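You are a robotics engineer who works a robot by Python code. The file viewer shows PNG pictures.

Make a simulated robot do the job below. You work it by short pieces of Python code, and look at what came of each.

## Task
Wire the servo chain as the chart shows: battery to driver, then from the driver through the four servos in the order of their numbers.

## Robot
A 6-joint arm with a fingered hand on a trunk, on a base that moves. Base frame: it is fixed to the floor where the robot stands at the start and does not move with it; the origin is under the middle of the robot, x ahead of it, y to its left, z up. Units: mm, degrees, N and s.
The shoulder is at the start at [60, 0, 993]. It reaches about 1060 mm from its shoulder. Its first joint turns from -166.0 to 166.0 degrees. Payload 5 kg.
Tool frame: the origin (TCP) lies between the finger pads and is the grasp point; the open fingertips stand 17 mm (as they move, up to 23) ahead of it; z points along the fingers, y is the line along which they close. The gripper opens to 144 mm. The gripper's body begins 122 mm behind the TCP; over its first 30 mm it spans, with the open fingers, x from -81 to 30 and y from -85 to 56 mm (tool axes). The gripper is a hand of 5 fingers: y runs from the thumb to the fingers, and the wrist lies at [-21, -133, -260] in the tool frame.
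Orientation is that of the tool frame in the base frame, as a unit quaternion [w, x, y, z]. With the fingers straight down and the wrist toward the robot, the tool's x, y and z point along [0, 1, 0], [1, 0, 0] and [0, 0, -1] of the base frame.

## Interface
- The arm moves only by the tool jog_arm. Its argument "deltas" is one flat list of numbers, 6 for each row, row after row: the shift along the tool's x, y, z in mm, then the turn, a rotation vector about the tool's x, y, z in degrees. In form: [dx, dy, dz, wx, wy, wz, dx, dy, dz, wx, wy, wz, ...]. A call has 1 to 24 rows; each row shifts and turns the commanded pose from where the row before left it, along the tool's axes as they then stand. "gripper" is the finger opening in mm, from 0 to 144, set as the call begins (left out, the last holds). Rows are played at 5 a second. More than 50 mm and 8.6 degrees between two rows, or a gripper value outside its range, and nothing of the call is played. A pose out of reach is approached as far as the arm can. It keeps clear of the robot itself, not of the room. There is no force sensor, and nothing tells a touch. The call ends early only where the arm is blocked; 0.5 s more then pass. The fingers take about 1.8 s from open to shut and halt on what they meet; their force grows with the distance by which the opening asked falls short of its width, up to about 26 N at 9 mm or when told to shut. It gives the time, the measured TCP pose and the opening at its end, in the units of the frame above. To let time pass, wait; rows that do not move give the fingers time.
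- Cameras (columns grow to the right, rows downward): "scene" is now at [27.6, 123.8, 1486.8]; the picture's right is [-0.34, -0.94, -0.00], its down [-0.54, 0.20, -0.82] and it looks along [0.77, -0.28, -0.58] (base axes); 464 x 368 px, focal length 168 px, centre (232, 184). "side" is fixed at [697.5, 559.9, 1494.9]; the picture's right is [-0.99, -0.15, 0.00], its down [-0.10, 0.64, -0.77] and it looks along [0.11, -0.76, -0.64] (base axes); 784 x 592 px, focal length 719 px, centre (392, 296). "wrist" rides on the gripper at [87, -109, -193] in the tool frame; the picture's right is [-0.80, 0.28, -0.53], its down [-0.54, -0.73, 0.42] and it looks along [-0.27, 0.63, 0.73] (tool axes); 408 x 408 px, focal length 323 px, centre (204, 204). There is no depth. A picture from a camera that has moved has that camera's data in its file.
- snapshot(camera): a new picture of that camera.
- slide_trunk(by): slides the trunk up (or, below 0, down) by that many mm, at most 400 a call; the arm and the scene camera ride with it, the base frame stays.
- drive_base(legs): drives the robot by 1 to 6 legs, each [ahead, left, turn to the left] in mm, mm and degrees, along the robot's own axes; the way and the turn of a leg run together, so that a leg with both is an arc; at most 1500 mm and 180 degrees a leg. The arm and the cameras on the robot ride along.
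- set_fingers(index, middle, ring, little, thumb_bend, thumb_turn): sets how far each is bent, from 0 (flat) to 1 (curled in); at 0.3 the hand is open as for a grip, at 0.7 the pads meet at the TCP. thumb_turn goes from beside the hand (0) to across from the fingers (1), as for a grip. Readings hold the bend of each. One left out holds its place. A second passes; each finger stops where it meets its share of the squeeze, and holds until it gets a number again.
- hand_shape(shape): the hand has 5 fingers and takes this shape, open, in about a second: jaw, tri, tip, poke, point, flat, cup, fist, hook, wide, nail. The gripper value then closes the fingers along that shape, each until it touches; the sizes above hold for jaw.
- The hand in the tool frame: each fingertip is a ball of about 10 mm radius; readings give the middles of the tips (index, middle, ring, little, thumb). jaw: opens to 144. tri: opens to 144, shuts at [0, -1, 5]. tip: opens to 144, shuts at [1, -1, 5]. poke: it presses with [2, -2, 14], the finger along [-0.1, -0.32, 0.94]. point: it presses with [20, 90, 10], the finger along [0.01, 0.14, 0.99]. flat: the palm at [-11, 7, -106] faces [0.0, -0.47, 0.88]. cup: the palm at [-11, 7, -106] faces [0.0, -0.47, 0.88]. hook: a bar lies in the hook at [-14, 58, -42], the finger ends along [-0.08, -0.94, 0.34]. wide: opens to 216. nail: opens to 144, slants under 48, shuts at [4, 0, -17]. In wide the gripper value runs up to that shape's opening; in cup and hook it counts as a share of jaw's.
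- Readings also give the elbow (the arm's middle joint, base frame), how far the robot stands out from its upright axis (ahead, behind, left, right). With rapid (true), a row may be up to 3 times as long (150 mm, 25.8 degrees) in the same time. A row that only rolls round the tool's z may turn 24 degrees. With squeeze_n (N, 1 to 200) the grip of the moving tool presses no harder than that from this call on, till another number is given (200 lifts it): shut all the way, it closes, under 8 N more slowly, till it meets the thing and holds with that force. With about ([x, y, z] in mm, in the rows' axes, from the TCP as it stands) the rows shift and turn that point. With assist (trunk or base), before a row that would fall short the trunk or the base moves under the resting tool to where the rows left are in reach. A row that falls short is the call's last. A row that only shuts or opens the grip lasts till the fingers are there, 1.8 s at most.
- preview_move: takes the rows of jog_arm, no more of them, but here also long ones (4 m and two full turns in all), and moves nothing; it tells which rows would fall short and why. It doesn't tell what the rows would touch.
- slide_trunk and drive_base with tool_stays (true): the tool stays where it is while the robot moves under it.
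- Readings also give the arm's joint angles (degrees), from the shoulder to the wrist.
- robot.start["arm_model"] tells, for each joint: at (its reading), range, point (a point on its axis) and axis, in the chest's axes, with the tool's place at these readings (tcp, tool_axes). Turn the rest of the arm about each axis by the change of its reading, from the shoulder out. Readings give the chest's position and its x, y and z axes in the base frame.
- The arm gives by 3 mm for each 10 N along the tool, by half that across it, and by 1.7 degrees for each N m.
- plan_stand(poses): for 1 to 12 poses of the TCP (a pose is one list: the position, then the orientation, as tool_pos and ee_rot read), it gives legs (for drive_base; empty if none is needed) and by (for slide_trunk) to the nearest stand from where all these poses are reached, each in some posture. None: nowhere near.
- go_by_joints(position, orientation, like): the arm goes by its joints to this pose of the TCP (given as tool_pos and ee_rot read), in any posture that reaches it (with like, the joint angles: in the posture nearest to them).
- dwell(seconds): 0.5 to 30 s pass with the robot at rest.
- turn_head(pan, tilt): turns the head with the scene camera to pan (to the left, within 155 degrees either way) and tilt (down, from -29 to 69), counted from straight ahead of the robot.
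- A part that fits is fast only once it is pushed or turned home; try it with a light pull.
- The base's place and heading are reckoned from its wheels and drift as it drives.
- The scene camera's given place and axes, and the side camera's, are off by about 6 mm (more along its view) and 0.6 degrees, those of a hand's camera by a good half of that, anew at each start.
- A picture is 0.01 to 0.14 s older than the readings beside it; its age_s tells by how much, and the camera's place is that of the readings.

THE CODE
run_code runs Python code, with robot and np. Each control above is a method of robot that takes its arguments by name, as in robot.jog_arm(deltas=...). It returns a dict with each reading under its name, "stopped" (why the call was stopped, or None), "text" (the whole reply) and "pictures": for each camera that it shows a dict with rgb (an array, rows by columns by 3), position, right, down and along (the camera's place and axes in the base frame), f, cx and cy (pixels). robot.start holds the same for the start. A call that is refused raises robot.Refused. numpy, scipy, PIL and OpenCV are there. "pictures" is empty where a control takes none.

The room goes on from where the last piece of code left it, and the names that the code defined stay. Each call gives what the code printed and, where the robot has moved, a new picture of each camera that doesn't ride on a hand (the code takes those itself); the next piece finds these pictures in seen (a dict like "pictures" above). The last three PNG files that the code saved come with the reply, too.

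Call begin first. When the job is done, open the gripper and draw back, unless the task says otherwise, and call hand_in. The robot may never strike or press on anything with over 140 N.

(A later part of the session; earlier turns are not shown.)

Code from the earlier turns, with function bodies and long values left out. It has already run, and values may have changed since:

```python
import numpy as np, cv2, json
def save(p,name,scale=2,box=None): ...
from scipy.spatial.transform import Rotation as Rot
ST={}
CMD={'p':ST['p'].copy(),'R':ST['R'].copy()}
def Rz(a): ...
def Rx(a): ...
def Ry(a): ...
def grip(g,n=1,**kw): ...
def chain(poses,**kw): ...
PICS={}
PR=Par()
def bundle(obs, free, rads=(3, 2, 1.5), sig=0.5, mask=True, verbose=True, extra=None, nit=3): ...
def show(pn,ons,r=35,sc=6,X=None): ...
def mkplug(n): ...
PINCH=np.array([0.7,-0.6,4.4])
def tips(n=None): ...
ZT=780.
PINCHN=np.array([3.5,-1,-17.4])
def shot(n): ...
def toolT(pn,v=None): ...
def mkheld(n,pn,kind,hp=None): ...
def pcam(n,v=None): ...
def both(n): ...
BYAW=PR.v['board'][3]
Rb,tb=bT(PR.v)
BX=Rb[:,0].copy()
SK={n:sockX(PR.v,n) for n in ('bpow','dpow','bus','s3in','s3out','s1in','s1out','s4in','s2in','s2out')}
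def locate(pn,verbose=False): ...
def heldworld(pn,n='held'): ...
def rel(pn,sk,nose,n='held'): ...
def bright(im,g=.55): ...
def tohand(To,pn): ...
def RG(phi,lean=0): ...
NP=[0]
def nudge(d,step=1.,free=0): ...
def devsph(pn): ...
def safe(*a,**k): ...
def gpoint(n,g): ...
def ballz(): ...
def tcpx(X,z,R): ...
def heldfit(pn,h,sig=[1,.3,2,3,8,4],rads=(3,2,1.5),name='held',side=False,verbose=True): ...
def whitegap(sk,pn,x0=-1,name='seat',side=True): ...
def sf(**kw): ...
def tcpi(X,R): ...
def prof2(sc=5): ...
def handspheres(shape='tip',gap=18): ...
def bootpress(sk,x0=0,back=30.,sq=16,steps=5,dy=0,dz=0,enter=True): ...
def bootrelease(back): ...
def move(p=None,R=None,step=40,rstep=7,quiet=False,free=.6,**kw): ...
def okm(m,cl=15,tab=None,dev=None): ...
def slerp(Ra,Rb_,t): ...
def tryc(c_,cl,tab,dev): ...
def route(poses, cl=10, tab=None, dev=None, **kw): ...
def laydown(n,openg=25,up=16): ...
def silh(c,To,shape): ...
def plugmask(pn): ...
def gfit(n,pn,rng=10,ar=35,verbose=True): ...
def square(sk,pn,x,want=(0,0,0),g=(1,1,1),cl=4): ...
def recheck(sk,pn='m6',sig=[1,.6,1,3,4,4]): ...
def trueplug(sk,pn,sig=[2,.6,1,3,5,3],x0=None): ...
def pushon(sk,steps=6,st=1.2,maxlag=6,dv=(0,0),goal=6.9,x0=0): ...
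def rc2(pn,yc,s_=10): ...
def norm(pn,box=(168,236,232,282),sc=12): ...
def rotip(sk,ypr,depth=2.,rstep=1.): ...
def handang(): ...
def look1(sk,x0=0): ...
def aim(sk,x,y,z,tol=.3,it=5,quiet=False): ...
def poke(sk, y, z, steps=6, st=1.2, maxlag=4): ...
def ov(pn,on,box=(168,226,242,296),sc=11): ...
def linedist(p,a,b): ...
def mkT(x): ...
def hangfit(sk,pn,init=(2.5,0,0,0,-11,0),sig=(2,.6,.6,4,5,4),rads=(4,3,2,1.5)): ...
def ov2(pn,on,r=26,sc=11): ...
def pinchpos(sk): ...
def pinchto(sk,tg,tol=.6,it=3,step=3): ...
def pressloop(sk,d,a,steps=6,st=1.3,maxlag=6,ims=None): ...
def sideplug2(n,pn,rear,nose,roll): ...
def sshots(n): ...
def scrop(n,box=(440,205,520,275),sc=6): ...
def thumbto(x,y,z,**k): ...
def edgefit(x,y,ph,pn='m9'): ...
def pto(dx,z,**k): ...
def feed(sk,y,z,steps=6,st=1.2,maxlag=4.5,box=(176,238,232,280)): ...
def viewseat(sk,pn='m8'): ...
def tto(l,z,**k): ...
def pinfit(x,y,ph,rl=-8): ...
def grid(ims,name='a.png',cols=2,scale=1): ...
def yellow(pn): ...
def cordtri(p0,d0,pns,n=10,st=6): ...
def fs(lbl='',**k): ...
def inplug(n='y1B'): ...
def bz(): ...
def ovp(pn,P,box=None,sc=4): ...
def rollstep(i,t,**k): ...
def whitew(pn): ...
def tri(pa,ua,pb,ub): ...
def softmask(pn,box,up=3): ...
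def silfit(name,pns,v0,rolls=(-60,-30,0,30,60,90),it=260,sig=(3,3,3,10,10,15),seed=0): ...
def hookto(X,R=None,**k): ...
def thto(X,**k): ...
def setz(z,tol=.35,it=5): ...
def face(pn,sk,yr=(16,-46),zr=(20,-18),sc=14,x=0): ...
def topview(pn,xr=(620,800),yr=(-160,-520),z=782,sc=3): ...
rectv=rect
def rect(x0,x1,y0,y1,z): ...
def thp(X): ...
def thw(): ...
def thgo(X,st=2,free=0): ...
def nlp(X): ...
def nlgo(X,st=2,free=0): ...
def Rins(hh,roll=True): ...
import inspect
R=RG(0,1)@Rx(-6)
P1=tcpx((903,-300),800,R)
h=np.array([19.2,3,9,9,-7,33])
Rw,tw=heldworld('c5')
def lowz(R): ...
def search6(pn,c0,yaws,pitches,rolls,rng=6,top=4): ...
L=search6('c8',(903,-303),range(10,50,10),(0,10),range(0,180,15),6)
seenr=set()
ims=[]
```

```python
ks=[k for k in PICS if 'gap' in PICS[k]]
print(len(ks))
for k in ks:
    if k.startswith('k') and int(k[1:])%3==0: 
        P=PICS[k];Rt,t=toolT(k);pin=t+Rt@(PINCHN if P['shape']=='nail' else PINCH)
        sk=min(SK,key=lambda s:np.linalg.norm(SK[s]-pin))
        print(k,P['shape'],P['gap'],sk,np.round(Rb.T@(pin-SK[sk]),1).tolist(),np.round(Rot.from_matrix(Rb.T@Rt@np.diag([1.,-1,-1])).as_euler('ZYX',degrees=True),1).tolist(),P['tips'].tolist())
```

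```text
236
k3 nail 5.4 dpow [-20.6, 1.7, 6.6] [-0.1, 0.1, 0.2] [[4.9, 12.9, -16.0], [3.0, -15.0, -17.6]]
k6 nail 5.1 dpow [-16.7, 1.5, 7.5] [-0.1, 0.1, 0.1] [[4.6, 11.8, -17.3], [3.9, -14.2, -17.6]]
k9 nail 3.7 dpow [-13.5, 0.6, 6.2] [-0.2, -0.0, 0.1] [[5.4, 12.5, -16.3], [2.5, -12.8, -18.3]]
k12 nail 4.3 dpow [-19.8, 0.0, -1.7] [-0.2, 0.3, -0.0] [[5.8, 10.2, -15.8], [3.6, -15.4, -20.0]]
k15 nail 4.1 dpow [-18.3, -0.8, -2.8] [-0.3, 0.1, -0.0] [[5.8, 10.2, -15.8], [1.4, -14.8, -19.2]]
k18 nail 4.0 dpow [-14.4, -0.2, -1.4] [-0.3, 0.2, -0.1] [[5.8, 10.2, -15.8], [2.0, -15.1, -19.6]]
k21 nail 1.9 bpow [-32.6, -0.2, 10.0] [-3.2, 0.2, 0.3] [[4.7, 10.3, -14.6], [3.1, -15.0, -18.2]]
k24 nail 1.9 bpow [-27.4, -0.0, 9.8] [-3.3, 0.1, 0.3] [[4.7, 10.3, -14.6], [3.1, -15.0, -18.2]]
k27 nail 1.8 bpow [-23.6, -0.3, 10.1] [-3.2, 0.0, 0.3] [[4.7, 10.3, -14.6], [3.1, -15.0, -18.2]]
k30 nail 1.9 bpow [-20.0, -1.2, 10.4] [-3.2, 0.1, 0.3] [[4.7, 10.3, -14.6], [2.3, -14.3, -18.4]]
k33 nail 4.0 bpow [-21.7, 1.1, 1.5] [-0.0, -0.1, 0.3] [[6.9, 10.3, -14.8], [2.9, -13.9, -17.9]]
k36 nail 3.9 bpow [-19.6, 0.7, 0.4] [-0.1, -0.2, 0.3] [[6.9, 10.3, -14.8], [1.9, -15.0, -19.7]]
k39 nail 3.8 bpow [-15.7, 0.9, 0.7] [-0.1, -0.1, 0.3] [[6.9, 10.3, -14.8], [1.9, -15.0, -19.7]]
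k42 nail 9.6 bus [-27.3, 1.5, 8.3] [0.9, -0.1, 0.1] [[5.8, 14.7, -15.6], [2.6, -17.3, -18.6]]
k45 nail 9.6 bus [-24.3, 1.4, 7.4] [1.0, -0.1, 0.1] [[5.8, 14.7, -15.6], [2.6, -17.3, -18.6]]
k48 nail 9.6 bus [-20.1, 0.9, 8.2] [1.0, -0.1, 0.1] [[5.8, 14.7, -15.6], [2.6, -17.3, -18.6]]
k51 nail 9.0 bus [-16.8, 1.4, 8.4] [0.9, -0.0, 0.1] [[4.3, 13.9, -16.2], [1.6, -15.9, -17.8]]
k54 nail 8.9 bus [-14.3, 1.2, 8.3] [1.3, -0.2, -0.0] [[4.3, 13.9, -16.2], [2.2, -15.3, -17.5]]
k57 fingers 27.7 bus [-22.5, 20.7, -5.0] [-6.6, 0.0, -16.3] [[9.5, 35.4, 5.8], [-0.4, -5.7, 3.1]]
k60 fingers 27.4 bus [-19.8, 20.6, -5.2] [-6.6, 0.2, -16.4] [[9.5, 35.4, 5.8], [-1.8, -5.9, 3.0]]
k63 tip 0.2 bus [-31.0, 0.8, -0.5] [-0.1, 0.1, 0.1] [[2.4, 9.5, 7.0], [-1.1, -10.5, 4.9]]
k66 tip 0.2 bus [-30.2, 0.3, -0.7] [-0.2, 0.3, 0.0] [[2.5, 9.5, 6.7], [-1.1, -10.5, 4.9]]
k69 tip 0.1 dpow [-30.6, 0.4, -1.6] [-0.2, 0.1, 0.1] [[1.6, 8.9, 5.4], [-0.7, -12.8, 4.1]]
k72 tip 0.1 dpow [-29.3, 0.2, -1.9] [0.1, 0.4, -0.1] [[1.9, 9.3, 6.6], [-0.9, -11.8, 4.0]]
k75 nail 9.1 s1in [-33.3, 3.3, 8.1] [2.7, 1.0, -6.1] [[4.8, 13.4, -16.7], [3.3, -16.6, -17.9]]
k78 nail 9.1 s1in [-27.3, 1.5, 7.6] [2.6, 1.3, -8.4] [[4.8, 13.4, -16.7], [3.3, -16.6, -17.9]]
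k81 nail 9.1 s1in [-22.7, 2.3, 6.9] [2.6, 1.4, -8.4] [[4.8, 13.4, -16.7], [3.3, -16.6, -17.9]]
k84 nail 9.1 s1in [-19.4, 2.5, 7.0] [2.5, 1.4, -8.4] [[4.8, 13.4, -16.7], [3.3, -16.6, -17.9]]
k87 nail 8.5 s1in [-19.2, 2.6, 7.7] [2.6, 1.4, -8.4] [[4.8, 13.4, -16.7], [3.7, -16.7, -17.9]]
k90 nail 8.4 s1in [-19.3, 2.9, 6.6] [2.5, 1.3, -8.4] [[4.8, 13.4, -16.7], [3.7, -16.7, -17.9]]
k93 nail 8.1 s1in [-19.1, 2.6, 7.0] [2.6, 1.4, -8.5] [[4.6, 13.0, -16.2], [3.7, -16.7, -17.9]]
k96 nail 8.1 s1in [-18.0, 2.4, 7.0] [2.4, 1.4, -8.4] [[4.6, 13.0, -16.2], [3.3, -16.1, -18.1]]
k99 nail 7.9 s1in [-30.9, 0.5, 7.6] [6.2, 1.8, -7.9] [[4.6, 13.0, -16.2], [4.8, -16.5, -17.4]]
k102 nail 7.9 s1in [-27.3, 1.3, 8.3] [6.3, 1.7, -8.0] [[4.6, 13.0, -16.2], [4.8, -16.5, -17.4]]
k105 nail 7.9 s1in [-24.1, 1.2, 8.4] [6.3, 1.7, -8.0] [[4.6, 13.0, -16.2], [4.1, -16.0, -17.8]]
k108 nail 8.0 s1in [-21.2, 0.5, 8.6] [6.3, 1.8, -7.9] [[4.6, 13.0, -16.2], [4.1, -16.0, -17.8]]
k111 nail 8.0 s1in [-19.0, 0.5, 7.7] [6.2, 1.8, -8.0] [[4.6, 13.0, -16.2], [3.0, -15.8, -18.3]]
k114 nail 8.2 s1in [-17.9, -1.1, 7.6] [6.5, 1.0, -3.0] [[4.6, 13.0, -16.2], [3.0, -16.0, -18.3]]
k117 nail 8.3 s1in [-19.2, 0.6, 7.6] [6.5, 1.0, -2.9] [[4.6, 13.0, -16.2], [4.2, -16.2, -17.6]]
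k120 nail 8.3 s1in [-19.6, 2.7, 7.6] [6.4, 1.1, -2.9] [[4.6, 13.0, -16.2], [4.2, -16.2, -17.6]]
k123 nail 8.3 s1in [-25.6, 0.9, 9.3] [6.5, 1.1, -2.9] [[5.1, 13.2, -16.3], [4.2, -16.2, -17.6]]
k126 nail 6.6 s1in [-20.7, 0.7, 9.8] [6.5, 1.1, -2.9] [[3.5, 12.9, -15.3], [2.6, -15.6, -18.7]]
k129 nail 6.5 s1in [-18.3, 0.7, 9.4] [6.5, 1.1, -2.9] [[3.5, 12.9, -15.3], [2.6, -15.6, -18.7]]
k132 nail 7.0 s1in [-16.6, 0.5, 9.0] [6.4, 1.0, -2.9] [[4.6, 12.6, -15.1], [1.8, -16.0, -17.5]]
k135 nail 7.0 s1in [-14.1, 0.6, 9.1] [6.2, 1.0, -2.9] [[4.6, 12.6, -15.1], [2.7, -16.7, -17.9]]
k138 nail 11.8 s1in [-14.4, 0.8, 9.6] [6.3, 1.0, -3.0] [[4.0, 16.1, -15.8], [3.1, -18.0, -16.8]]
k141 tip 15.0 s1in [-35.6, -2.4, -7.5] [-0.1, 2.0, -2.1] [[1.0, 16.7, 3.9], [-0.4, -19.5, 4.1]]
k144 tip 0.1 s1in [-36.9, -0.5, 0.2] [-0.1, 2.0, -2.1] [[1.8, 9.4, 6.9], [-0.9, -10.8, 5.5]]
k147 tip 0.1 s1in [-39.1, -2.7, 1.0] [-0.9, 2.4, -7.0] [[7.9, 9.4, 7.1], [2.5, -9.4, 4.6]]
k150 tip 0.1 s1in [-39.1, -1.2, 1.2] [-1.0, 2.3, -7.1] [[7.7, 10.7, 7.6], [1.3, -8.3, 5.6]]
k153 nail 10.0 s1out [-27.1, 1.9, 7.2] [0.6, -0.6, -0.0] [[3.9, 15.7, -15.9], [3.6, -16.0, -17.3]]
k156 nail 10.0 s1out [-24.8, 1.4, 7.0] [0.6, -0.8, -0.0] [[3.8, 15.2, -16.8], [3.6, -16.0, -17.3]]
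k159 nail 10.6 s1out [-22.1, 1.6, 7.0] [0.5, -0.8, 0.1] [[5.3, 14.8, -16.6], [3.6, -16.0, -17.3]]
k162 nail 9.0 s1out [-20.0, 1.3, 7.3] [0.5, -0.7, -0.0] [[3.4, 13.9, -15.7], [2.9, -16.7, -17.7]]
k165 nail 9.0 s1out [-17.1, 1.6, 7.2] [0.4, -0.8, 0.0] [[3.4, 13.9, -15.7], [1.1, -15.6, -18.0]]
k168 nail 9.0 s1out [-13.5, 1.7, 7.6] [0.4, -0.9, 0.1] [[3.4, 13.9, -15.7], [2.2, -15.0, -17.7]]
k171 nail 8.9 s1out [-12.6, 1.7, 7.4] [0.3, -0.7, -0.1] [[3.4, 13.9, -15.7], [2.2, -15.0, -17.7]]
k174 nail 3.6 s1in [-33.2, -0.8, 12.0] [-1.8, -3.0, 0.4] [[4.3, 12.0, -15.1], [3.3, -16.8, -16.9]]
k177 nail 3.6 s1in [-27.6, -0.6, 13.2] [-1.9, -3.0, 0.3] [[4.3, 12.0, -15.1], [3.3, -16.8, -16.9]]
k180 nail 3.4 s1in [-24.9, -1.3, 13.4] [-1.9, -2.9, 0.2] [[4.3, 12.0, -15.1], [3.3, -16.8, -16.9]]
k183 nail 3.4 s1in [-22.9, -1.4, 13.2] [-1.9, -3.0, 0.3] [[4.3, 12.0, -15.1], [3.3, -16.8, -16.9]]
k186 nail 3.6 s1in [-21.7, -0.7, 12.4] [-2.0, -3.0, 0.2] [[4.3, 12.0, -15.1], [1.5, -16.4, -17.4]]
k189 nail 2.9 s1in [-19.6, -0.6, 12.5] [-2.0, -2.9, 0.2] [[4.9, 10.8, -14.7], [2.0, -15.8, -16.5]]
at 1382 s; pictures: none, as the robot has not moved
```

```python
def setz(z,tol=.35,it=5,maxlag=3.5):
    for i in range(it):
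        e=z-ballz()
        if abs(e)<tol or (e<0 and ST['p'][2]-CMD['p'][2]>maxlag): break
        move(CMD['p']+[0,0,e*.8],step=1.5,quiet=True,free=0)
    print('ballz',round(ballz(),2),'cmd-meas',np.round(CMD['p']-ST['p'],1))
PR.add('t6',[911.2,-302.2,787.1,33.2,0,88],[3,3,.3,6,3,4]);mkplug('t6')
move(CMD['p']+[0,0,12],step=6,quiet=True)
grip(40,n=3)
R=RG(33);c=gpoint('t6',11);print(c,chain([(tcpx(c,820,R),R)]))
safe([(tcpx(c,820,R),R)],cl=6,step=10,rstep=5)
both('c9');bundle([('c9','t6')],['t6'],rads=(4,3,2,1.5),verbose=False);print(PR.v['t6'],tips())
save(bright(show('c9',['t6'],50,8),.8),'a.png',1)
save(PICS['Sc9'],'b.png',4,(280,200,520,400))
```

```text
[ 902.  -308.2  787.1] [({'chart': 90, 'dev': 35, 'table': 22, 'wall': 49, 'rwall': 510, 'jump': 7, 'err': np.float64(0.0), 'j6': 43}, array([ -5.8,  52.7,   0. ,  88.5, -73.3,  43.1, 102.2]))]
at [ 899.7 -311.   803. ] err [ 0.1 -0.   0.4] [-0.1  0.1  0.4] gap 36.1 J [-6.0, 52.6, 0.0, 88.7, -73.5, 43.2, 102.3]
[ 908.4 -302.   787.1   34.     1.3   86.9] [[  1.9  30.4 -15.5]
 [  2.  -31.  -17.8]]
at 1386 s; pictures: scene, side, a.png, b.png
```

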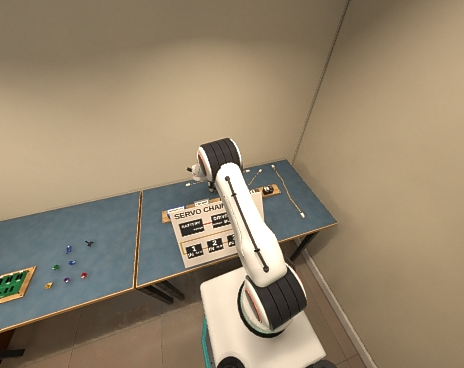

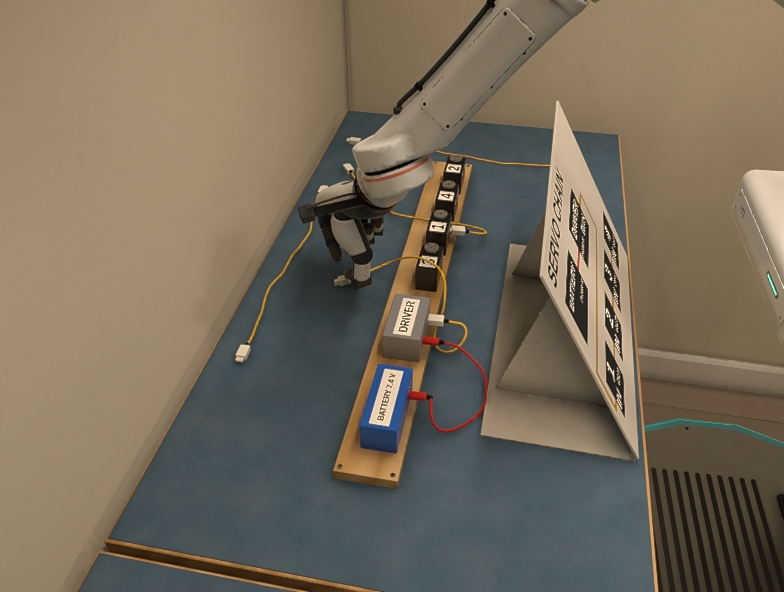

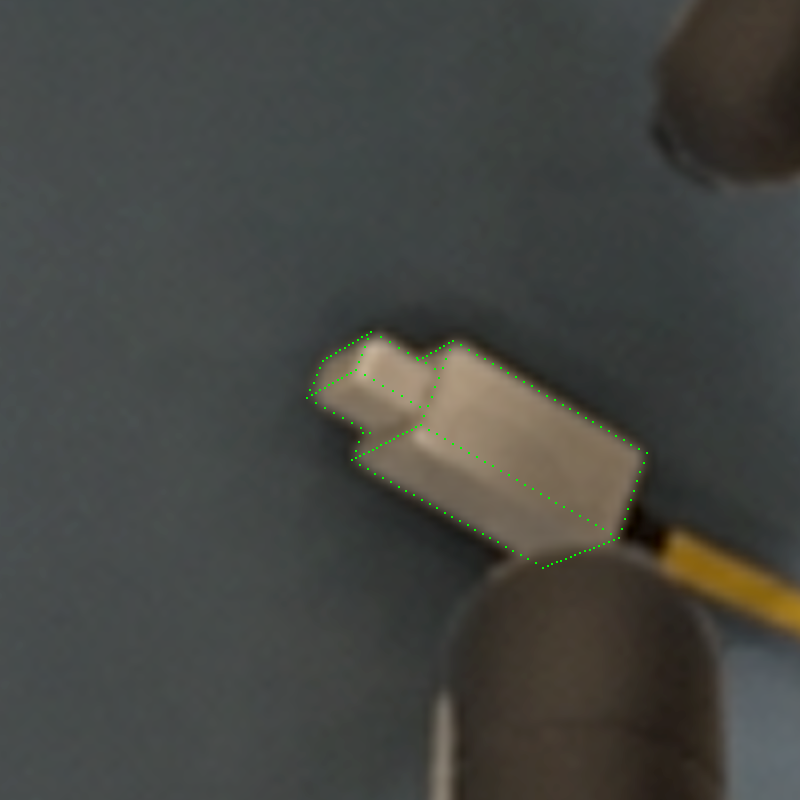

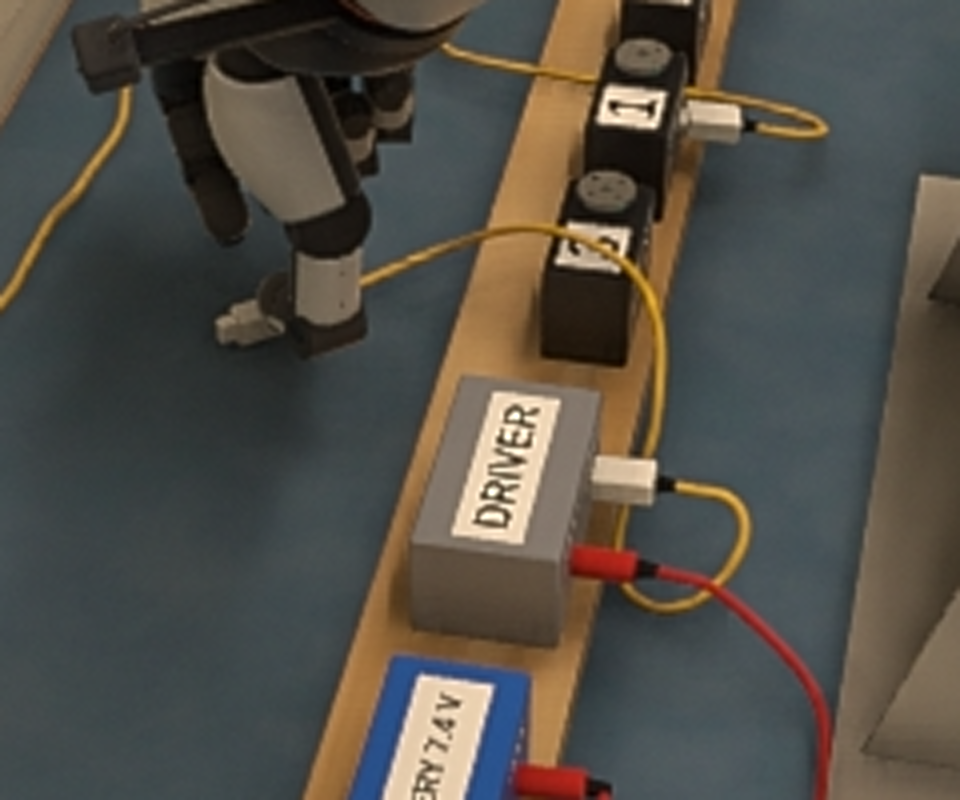

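```python
R=RG(34);c=gpoint('t6',12);lf=Rz(34)@[0,1,0]
move(tcpx(c+lf*13,812,R),R,step=6,quiet=True)
move(tcpx(c+lf*13,802,R),R,step=3,quiet=True,free=.3);setz(802)
ims=[]
for i in range(8):
    move(CMD['p']+lf*2.2,step=1.2,quiet=True,free=0);shot('d%d'%i);ims.append(ov('d%d'%i,[],(160,195,260,295),4.5))
save(np.vstack([np.hstack(ims[:4]),np.hstack(ims[4:])]),'a.png',1)
```

```text
ballz 801.71 cmd-meas [0.3 0.7 0.1]
at 1395 s; pictures: scene, side, a.png
```

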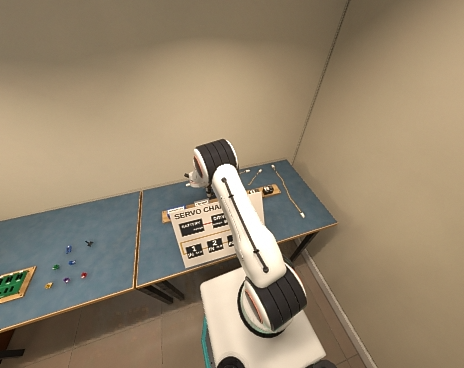

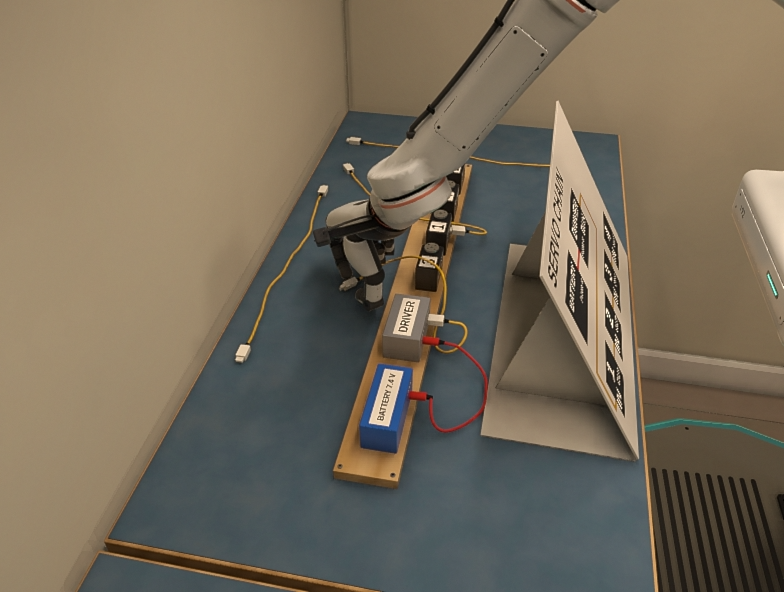

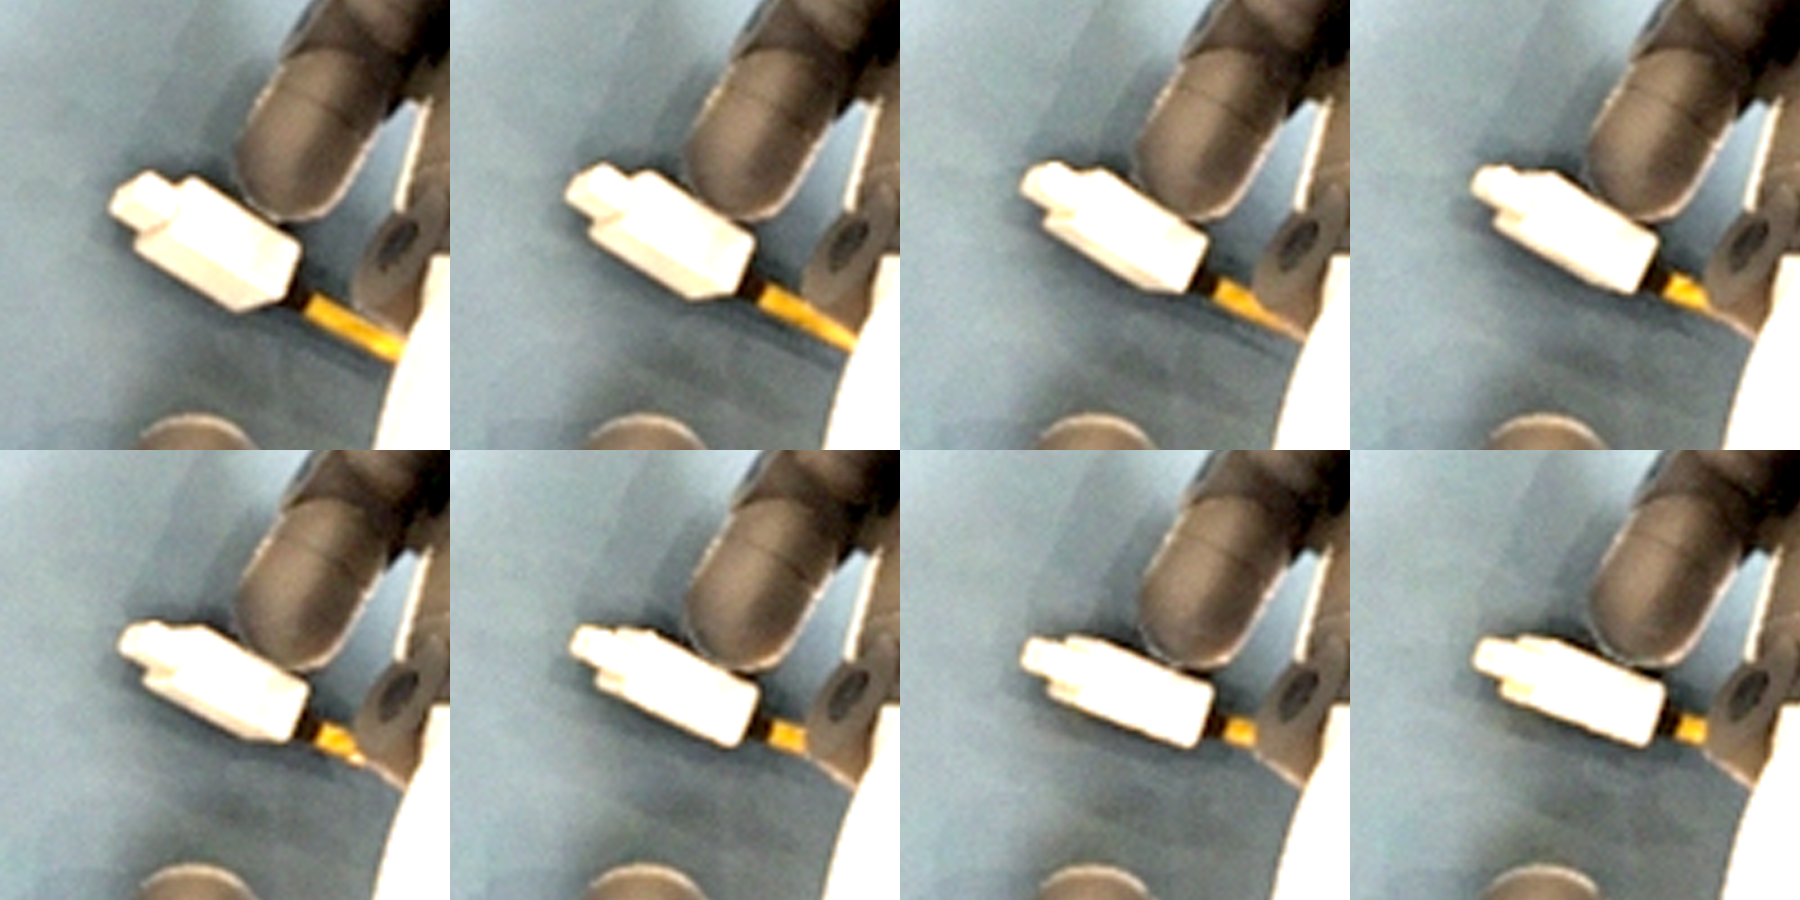

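```python
def fit6(n,pn,sig=(3,3,1.,8,5,10),rads=(4,3,2,1.5),v0=None):
    v0=PR.v[n].copy() if v0 is None else np.array(v0,float)
    R=Rot.from_euler('ZYX',v0[3:],degrees=True).as_matrix();v0[2]=ZT+lowz(R)
    PR.add(n,v0,list(sig));mkplug(n);SD=bundle([(pn,n)],[n],rads=rads,verbose=False);return PR.v[n]
def track6(n,pn,dy=(-8,0,8),dr=(-20,-10,0,10),rng=3,dp=(0,)):
    v=PR.v[n];c0=v[:3]-Rz(v[3])@[11,0,0]
    L=search6(pn,c0,[v[3]+a for a in dy],[v[4]+a for a in dp],[v[5]+a for a in dr],rng)
    return fit6(n,pn,v0=L[0][1:],rads=(3,2,1.5))
ims=[]
for i in range(8):
    v=track6('t6','d%d'%i);print(i,np.round(v,1));ims.append(bright(show('d%d'%i,['t6'],32,7,X=v[:3]-Rz(v[3])@[9,0,0]),.9))
save(np.vstack([np.hstack(ims[:4]),np.hstack(ims[4:])]),'a.png',1)
```

```text
0 [ 909.9 -302.3  787.3   32.9    3.    85.4]
1 [ 909.9 -301.6  787.6   33.7    1.5   80.4]
2 [ 908.4 -299.7  788.2   33.3    1.9   72.7]
3 [ 908.2 -300.2  788.4   32.8    3.8   57.8]
4 [ 905.1 -298.2  788.2   39.5    2.9   61.4]
5 [ 903.5 -296.6  788.2   39.6    2.3   65.9]
6 [ 900.7 -291.9  788.3   47.5    2.9   57.1]
7 [ 898.5 -288.8  788.5   47.9    2.    57.7]
at 1395 s; pictures: a.png
```

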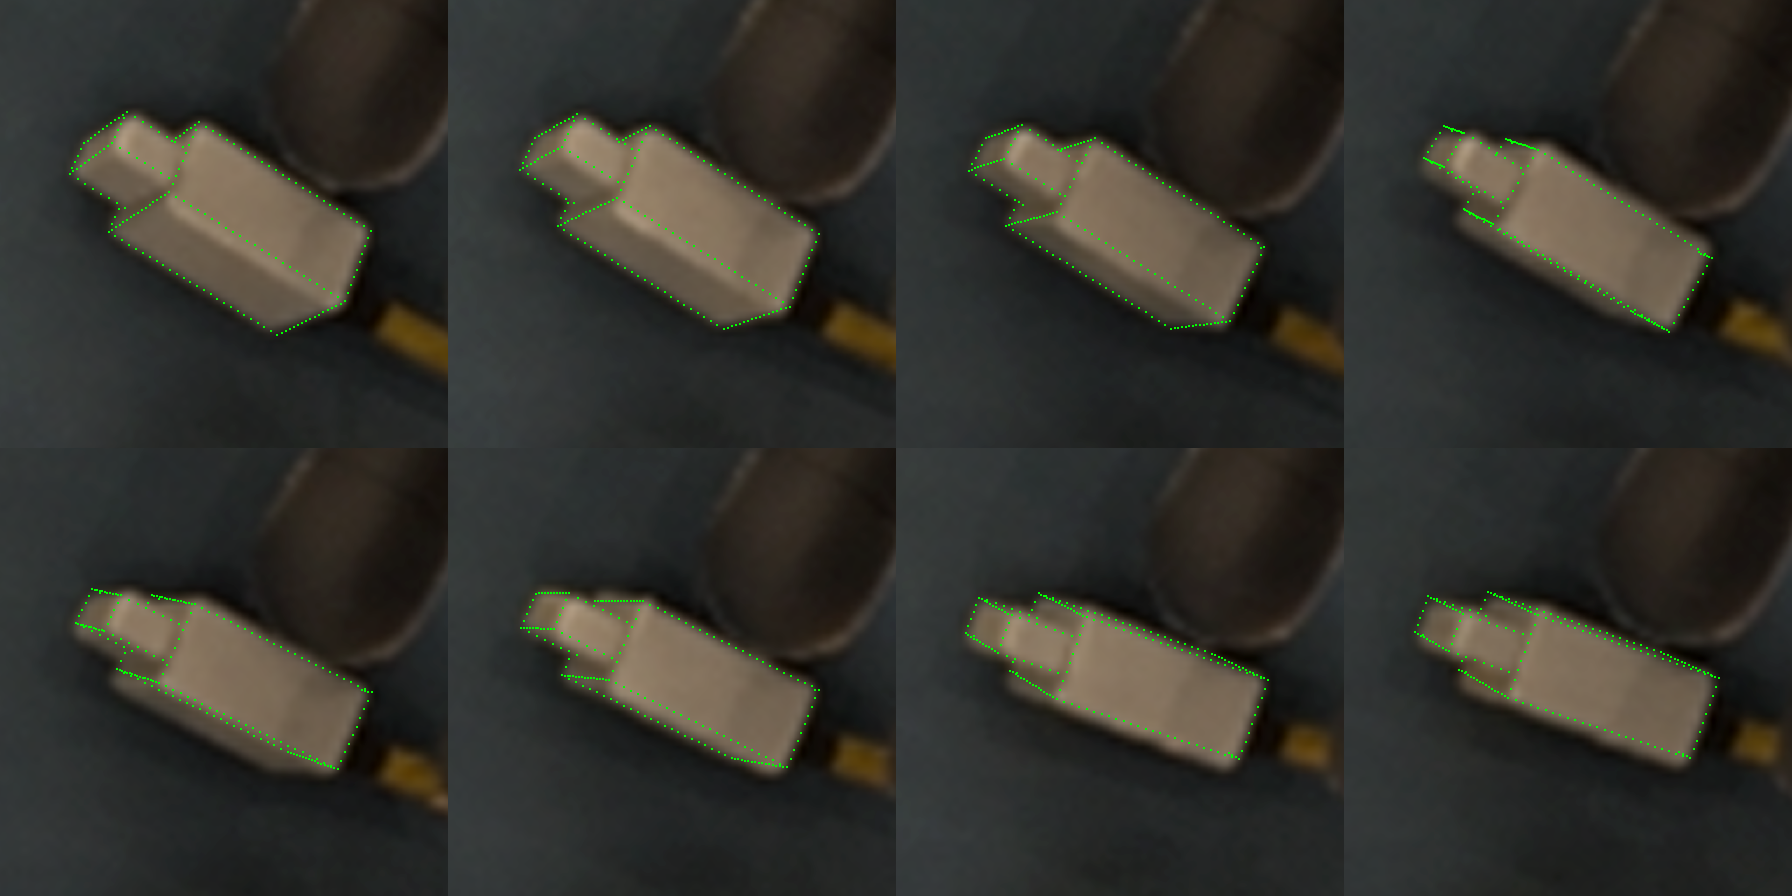

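```python
lf=Rz(34)@[0,1,0]
move(CMD['p']-lf*10,step=2,quiet=True,free=0);move(CMD['p']+[0,0,22],step=5,quiet=True)
both('e0');v=track6('t6','e0',dy=(-16,-8,0),dr=(0,15,30),rng=6);print(np.round(v,1))
im0=bright(show('e0',['t6'],40,7),.9)
grip(25,n=2)
sk='s1out';R=RG(BYAW)
pg=SK[sk]+Rb@[-15,1.3,7.3]-R@PINCHN
path=[(tcpx((880,-330),900,RG(15)),RG(15)),(pg+[12,0,85],R@Ry(-12)),(pg+[-4,0,35],R@Ry(-4)),(pg+[-8,0,24],R)]
for m,q in chain(path): print(m)
safe(path,cl=4,step=15,rstep=4)
both('e1');locate('e1');Rt,t=toolT('e1');print(Rb.T@(t+Rt@PINCHN-SK[sk]),PR.v['dp_e1'])
save(im0,'a.png',1);save(bright(PICS['e1']['rgb'],.7),'b.png',2)
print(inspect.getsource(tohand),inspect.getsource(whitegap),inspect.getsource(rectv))
```

```text
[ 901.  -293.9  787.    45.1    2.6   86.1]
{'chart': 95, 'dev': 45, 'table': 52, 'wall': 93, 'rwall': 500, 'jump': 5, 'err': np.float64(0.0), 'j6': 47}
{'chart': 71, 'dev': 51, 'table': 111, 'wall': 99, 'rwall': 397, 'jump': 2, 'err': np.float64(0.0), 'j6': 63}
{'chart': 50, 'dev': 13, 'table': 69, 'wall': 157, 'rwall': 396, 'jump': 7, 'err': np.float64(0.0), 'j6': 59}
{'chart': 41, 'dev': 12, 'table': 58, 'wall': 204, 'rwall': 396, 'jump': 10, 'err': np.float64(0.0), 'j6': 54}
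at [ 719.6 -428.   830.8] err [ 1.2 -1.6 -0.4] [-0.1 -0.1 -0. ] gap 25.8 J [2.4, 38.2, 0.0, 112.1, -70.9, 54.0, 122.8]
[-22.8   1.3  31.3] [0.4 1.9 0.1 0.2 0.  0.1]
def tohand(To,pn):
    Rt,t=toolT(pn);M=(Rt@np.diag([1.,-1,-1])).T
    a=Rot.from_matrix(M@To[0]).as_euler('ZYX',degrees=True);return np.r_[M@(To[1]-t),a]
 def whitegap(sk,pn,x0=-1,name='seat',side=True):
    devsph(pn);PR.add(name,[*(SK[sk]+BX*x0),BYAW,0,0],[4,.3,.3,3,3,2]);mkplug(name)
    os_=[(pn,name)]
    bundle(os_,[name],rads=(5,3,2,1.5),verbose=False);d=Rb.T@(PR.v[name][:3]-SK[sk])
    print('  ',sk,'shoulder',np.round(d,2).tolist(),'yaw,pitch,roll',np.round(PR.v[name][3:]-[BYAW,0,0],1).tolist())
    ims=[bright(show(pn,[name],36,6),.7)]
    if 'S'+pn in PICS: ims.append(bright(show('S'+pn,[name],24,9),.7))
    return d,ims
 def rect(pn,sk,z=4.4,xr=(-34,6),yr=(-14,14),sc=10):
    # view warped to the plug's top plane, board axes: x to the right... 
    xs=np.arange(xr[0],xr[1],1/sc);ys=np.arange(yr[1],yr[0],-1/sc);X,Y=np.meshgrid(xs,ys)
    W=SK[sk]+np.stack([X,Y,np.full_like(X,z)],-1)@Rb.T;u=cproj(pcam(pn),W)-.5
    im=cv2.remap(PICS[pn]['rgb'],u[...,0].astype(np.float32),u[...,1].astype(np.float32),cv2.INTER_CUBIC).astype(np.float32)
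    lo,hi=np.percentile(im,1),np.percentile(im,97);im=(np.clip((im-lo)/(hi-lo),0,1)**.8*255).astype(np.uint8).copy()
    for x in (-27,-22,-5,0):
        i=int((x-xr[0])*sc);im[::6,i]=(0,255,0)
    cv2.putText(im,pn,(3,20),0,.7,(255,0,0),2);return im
at 1405 s; pictures: scene, side, a.png, b.png
```

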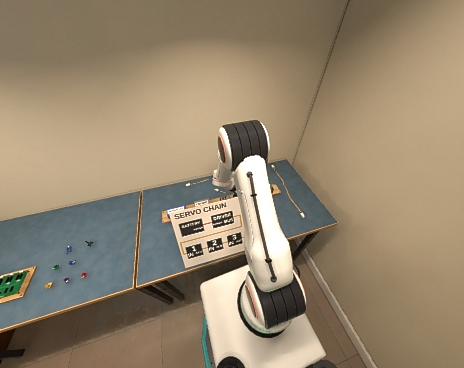

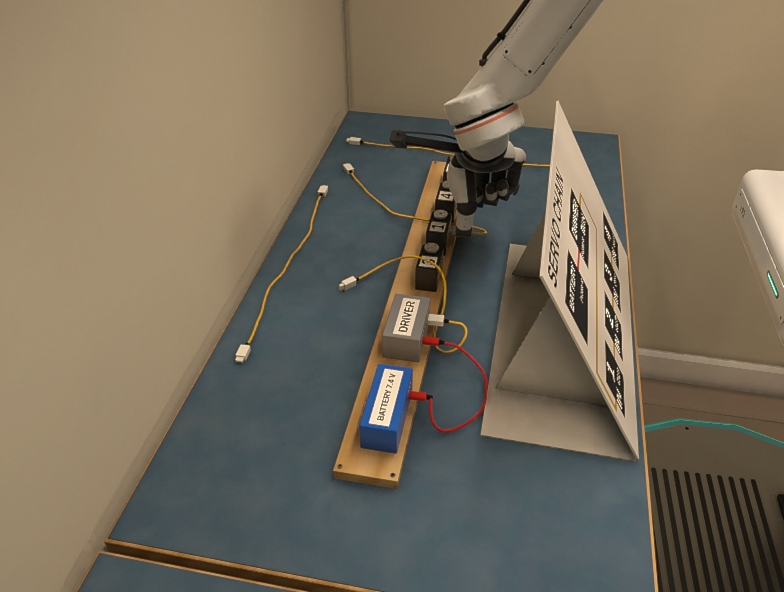

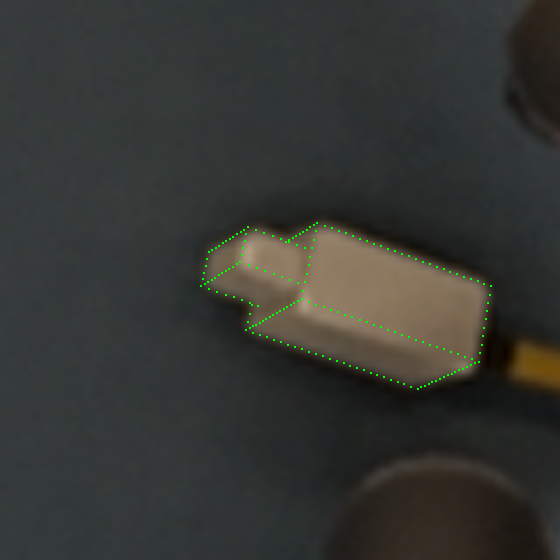

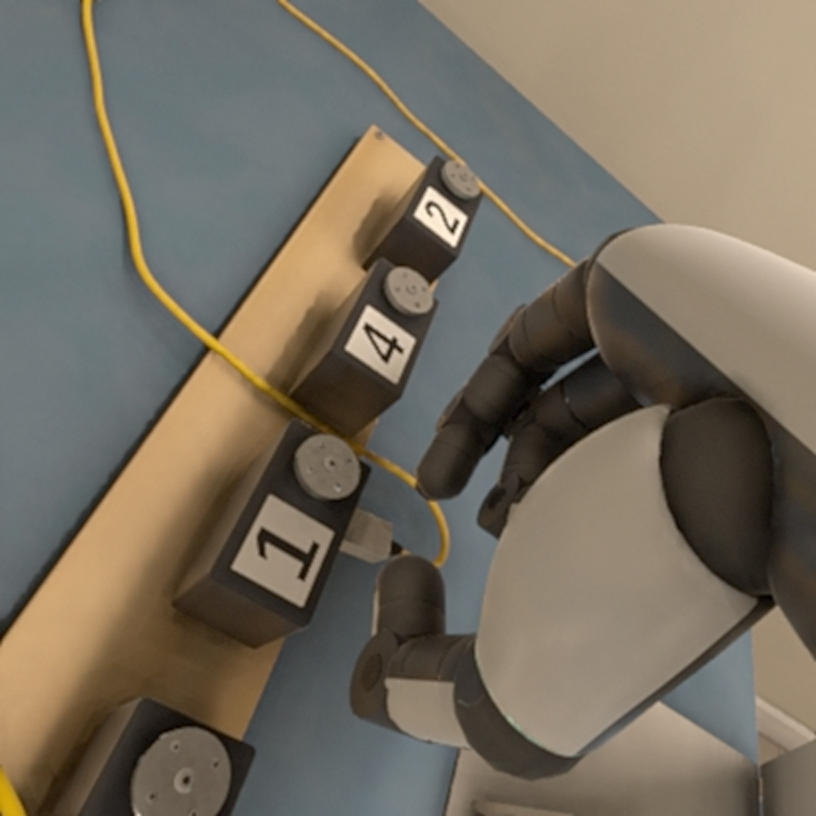

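```python
def npos(sk):
    NP[0]+=1;n='k%d'%NP[0];shot(n);locate(n);Rt,t=toolT(n);return n,Rb.T@(t+Rt@(PINCHN if ST['r']['shape']=='nail' else PINCH)-SK[sk])
def nto(sk,tg,tol=.4,it=4,step=3):
    n,q=npos(sk)
    for i in range(it):
        e=np.array(tg)-q
        if np.abs(e).max()<tol: break
        nudge(e*(1 if np.linalg.norm(e)>2 else .85),step);n,q=npos(sk)
    print(' pinch',np.round(q,1),'lag',np.round(Rb.T@(ST['p']-CMD['p']),1));return n,q
def seatpose(sk,depth=7.): return Rb,SK[sk]+BX*(depth-7)
nto(sk,(-16,1.3,20),tol=1)
n,q=nto(sk,(-15.5,1.3,7.3))
grip(0,n=2,squeeze_n=6);r=grip(0,n=3);print(r['finger_gap'],tips().tolist())
r=grip(0,n=3,squeeze_n=14);print(r['finger_gap'],tips().tolist())
n2,q=npos(sk);print(np.round(q,1),np.round(Rb.T@(ST['p']-CMD['p']),1));h=tohand(seatpose(sk),n2);print(h);PR.add('held',h,[1,.6,1,3,4,1.5])
save(np.hstack([ov(n,[],(168,226,242,296),11),ov(n2,[mkheld('held',n2,'white')[1]],(168,226,242,296),11)]),'a.png',1)
```

```text
pinch [-15.3   1.5  20.6] lag [ 0.1 -0.   0.3]
 pinch [-15.2   1.6   7.3] lag [ 0.1  0.6 -0.7]
12.5 [[3.8, 16.8, -15.9], [2.7, -15.4, -17.8]]
12.0 [[4.4, 15.9, -16.8], [2.7, -15.4, -17.8]]
[-15.2   1.3   7.6] [ 0.1  0.6 -0.5]
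[18.6 -0.3  9.8  0.   0.  -0. ]
at 1413 s; pictures: scene, side, a.png
```

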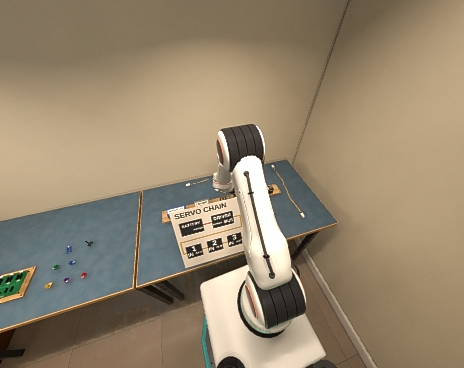

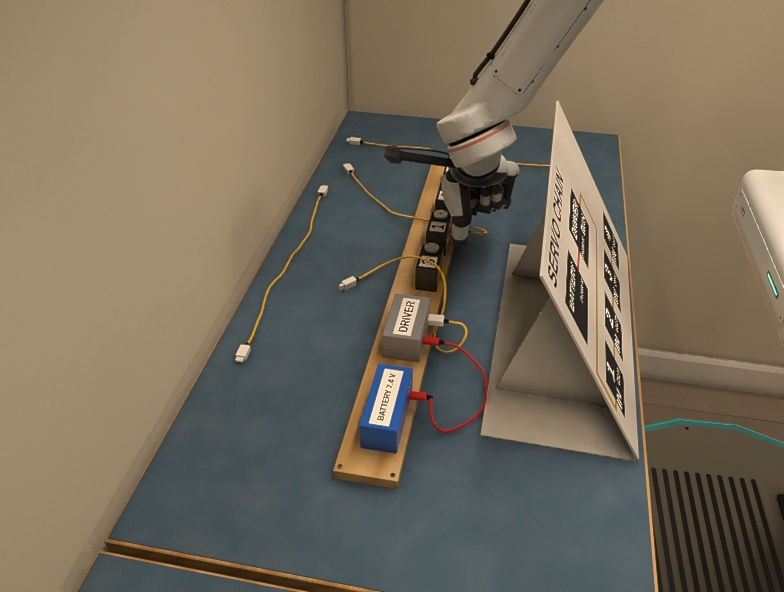

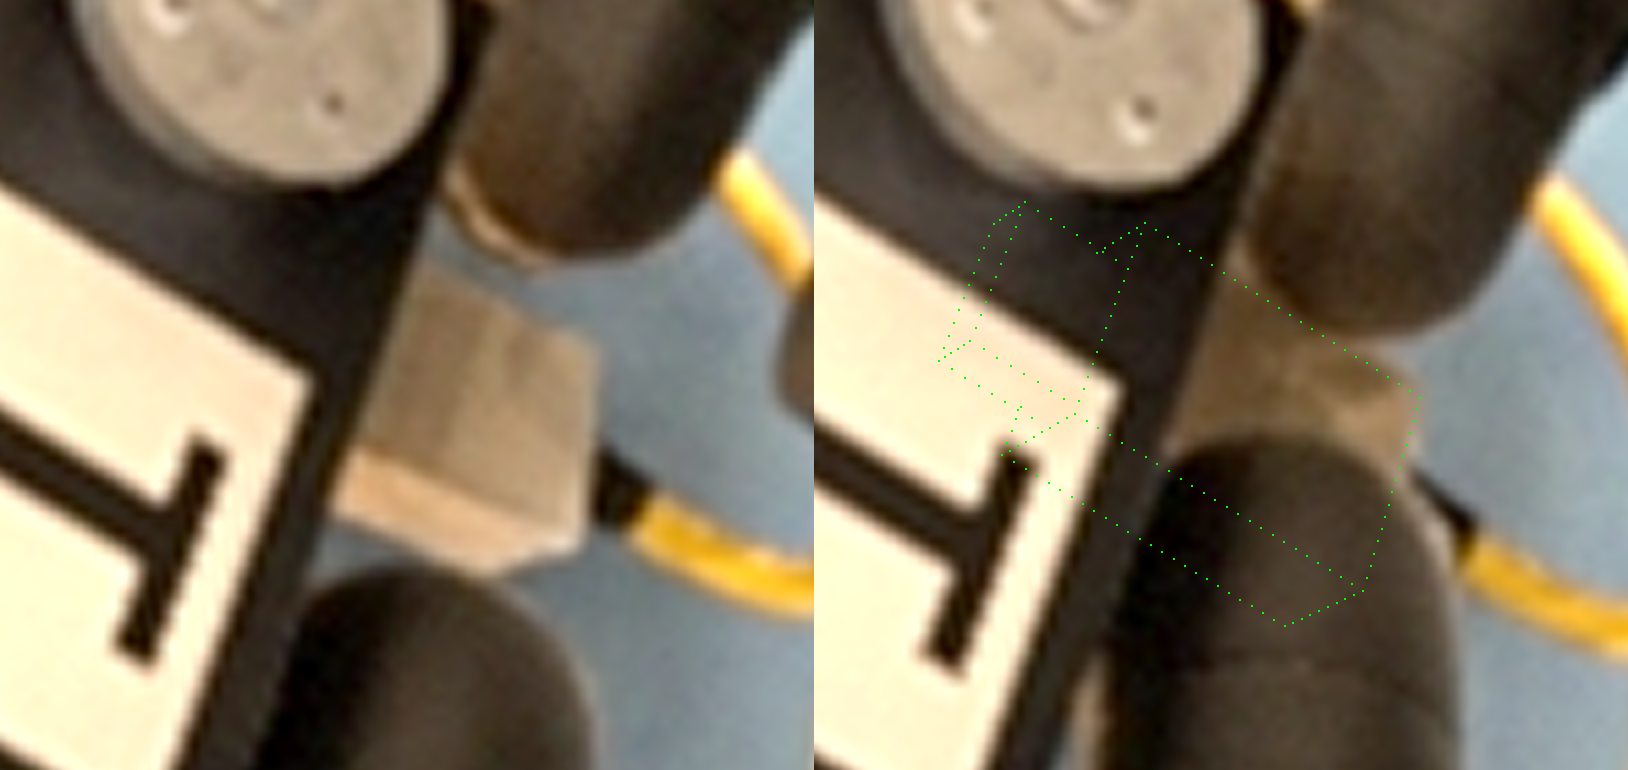

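```python
def stepx(sk,st,n,maxlag=5,stopx=None,ims=None):
    for i in range(n):
        nudge([st,0,0],1);pn,q=npos(sk);lag=Rb.T@(ST['p']-CMD['p']);R,t=heldworld(pn);h=Rb.T@(t+R[:,0]*7-SK[sk])
        print(pn,'pinch',np.round(q,1),'tip',np.round(h,1),'lag',np.round(lag,1),'gap',ST['r']['finger_gap'])
        if ims is not None: ims.append(rectv(pn,sk))
        if abs(lag[0])>maxlag: break
        if stopx is not None and (h[0]-stopx)*st>0: break
def sheet(ims,name='a.png',c=4):
    ims=list(ims)
    while len(ims)%c: ims.append(np.zeros_like(ims[0]))
    save(np.vstack([np.hstack(ims[i:i+c]) for i in range(0,len(ims),c)]),name,1)
ims=[rectv(n2,sk)]
stepx(sk,-1.1,7,maxlag=4.6,stopx=2.5,ims=ims);sheet(ims)
```

```text
k198 pinch [-15.1   1.2   7.6] tip [ 7. -0.  0.] lag [ 1.2  0.5 -0.3] gap 12.0
k199 pinch [-16.3   1.8   7.9] tip [5.9 0.6 0.4] lag [ 1.8 -0.   1.3] gap 11.4
k200 pinch [-16.5   2.    7.9] tip [5.7 0.8 0.4] lag [2.8 0.1 1.3] gap 10.3
k201 pinch [-16.5   1.7   7.9] tip [5.7 0.5 0.3] lag [ 3.8 -0.2  1.3] gap 10.3
k202 pinch [-16.8   1.7   8.1] tip [5.3 0.5 0.6] lag [ 4.6 -0.2  1.5] gap 10.3
k203 pinch [-18.2   1.7   8.1] tip [4.  0.5 0.5] lag [3.8 0.3 1.6] gap 10.2
k204 pinch [-21.6   1.2   8. ] tip [ 0.5 -0.   0.3] lag [ 1.8 -1.   2. ] gap 10.5
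at 1417 s; pictures: scene, side, a.png
```

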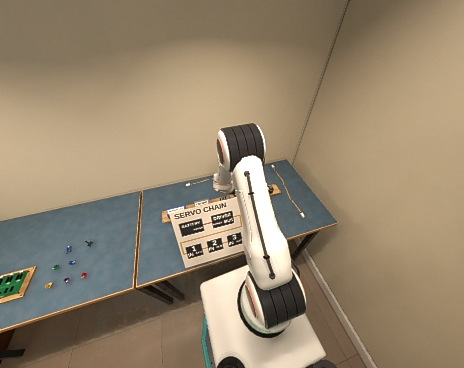

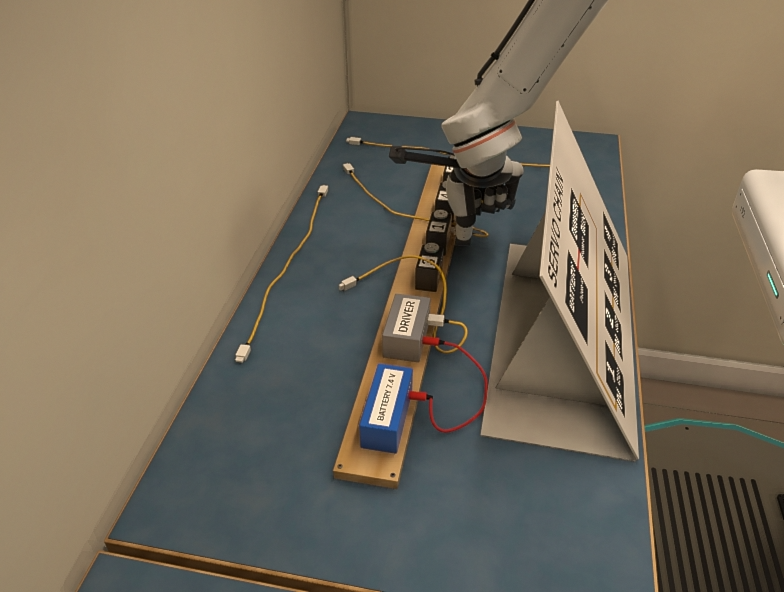

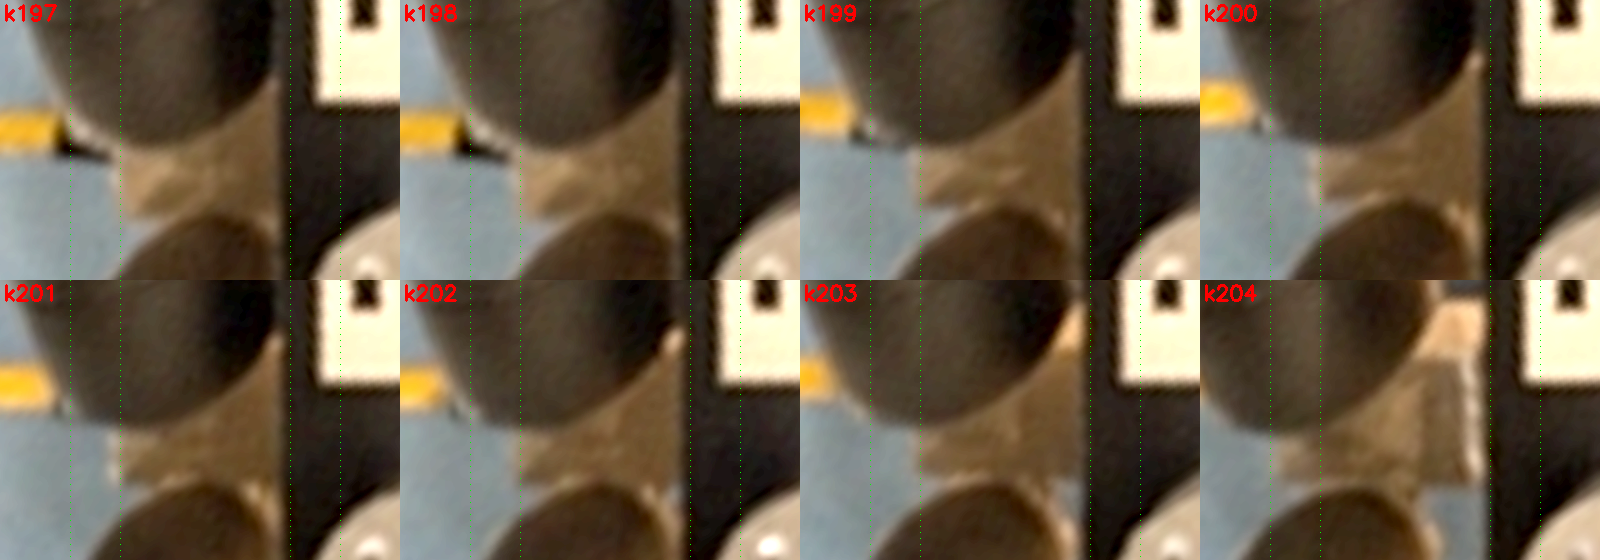

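```python
nudge([-6,0,0],1.5,free=0)
n,q=npos(sk);devsph(n);h0=PR.v['held'].copy()
im=heldfit(n,h0,sig=[2,1,1.5,6,10,3]);rel(n,sk,7)
print(tips().tolist(),ST['r']['finger_gap'],np.round(Rb.T@(ST['p']-CMD['p']),1))
save(np.hstack([ov(n,[],(168,226,242,296),11),ov(n,[mkheld('held',n,'white')[1]],(168,226,242,296),11)]),'a.png',1)
```

```text
held@ k205 [19.2, -0.4, 9.8, 2.5, 6.2, -0.2] +- [0.5, 0.6, 1.1, 3.3, 3.7, 2.6] gap 9.3
k205 tip rel socket (in,left,up) [-4.95, 0.27, -0.69] yaw,pitch,roll [2.4, 6.2, -0.2]
[[5.9, 15.4, -16.8], [2.3, -15.9, -17.9]] 9.3 [1.9 0.5 0.9]
at 1419 s; pictures: scene, side, a.png
```

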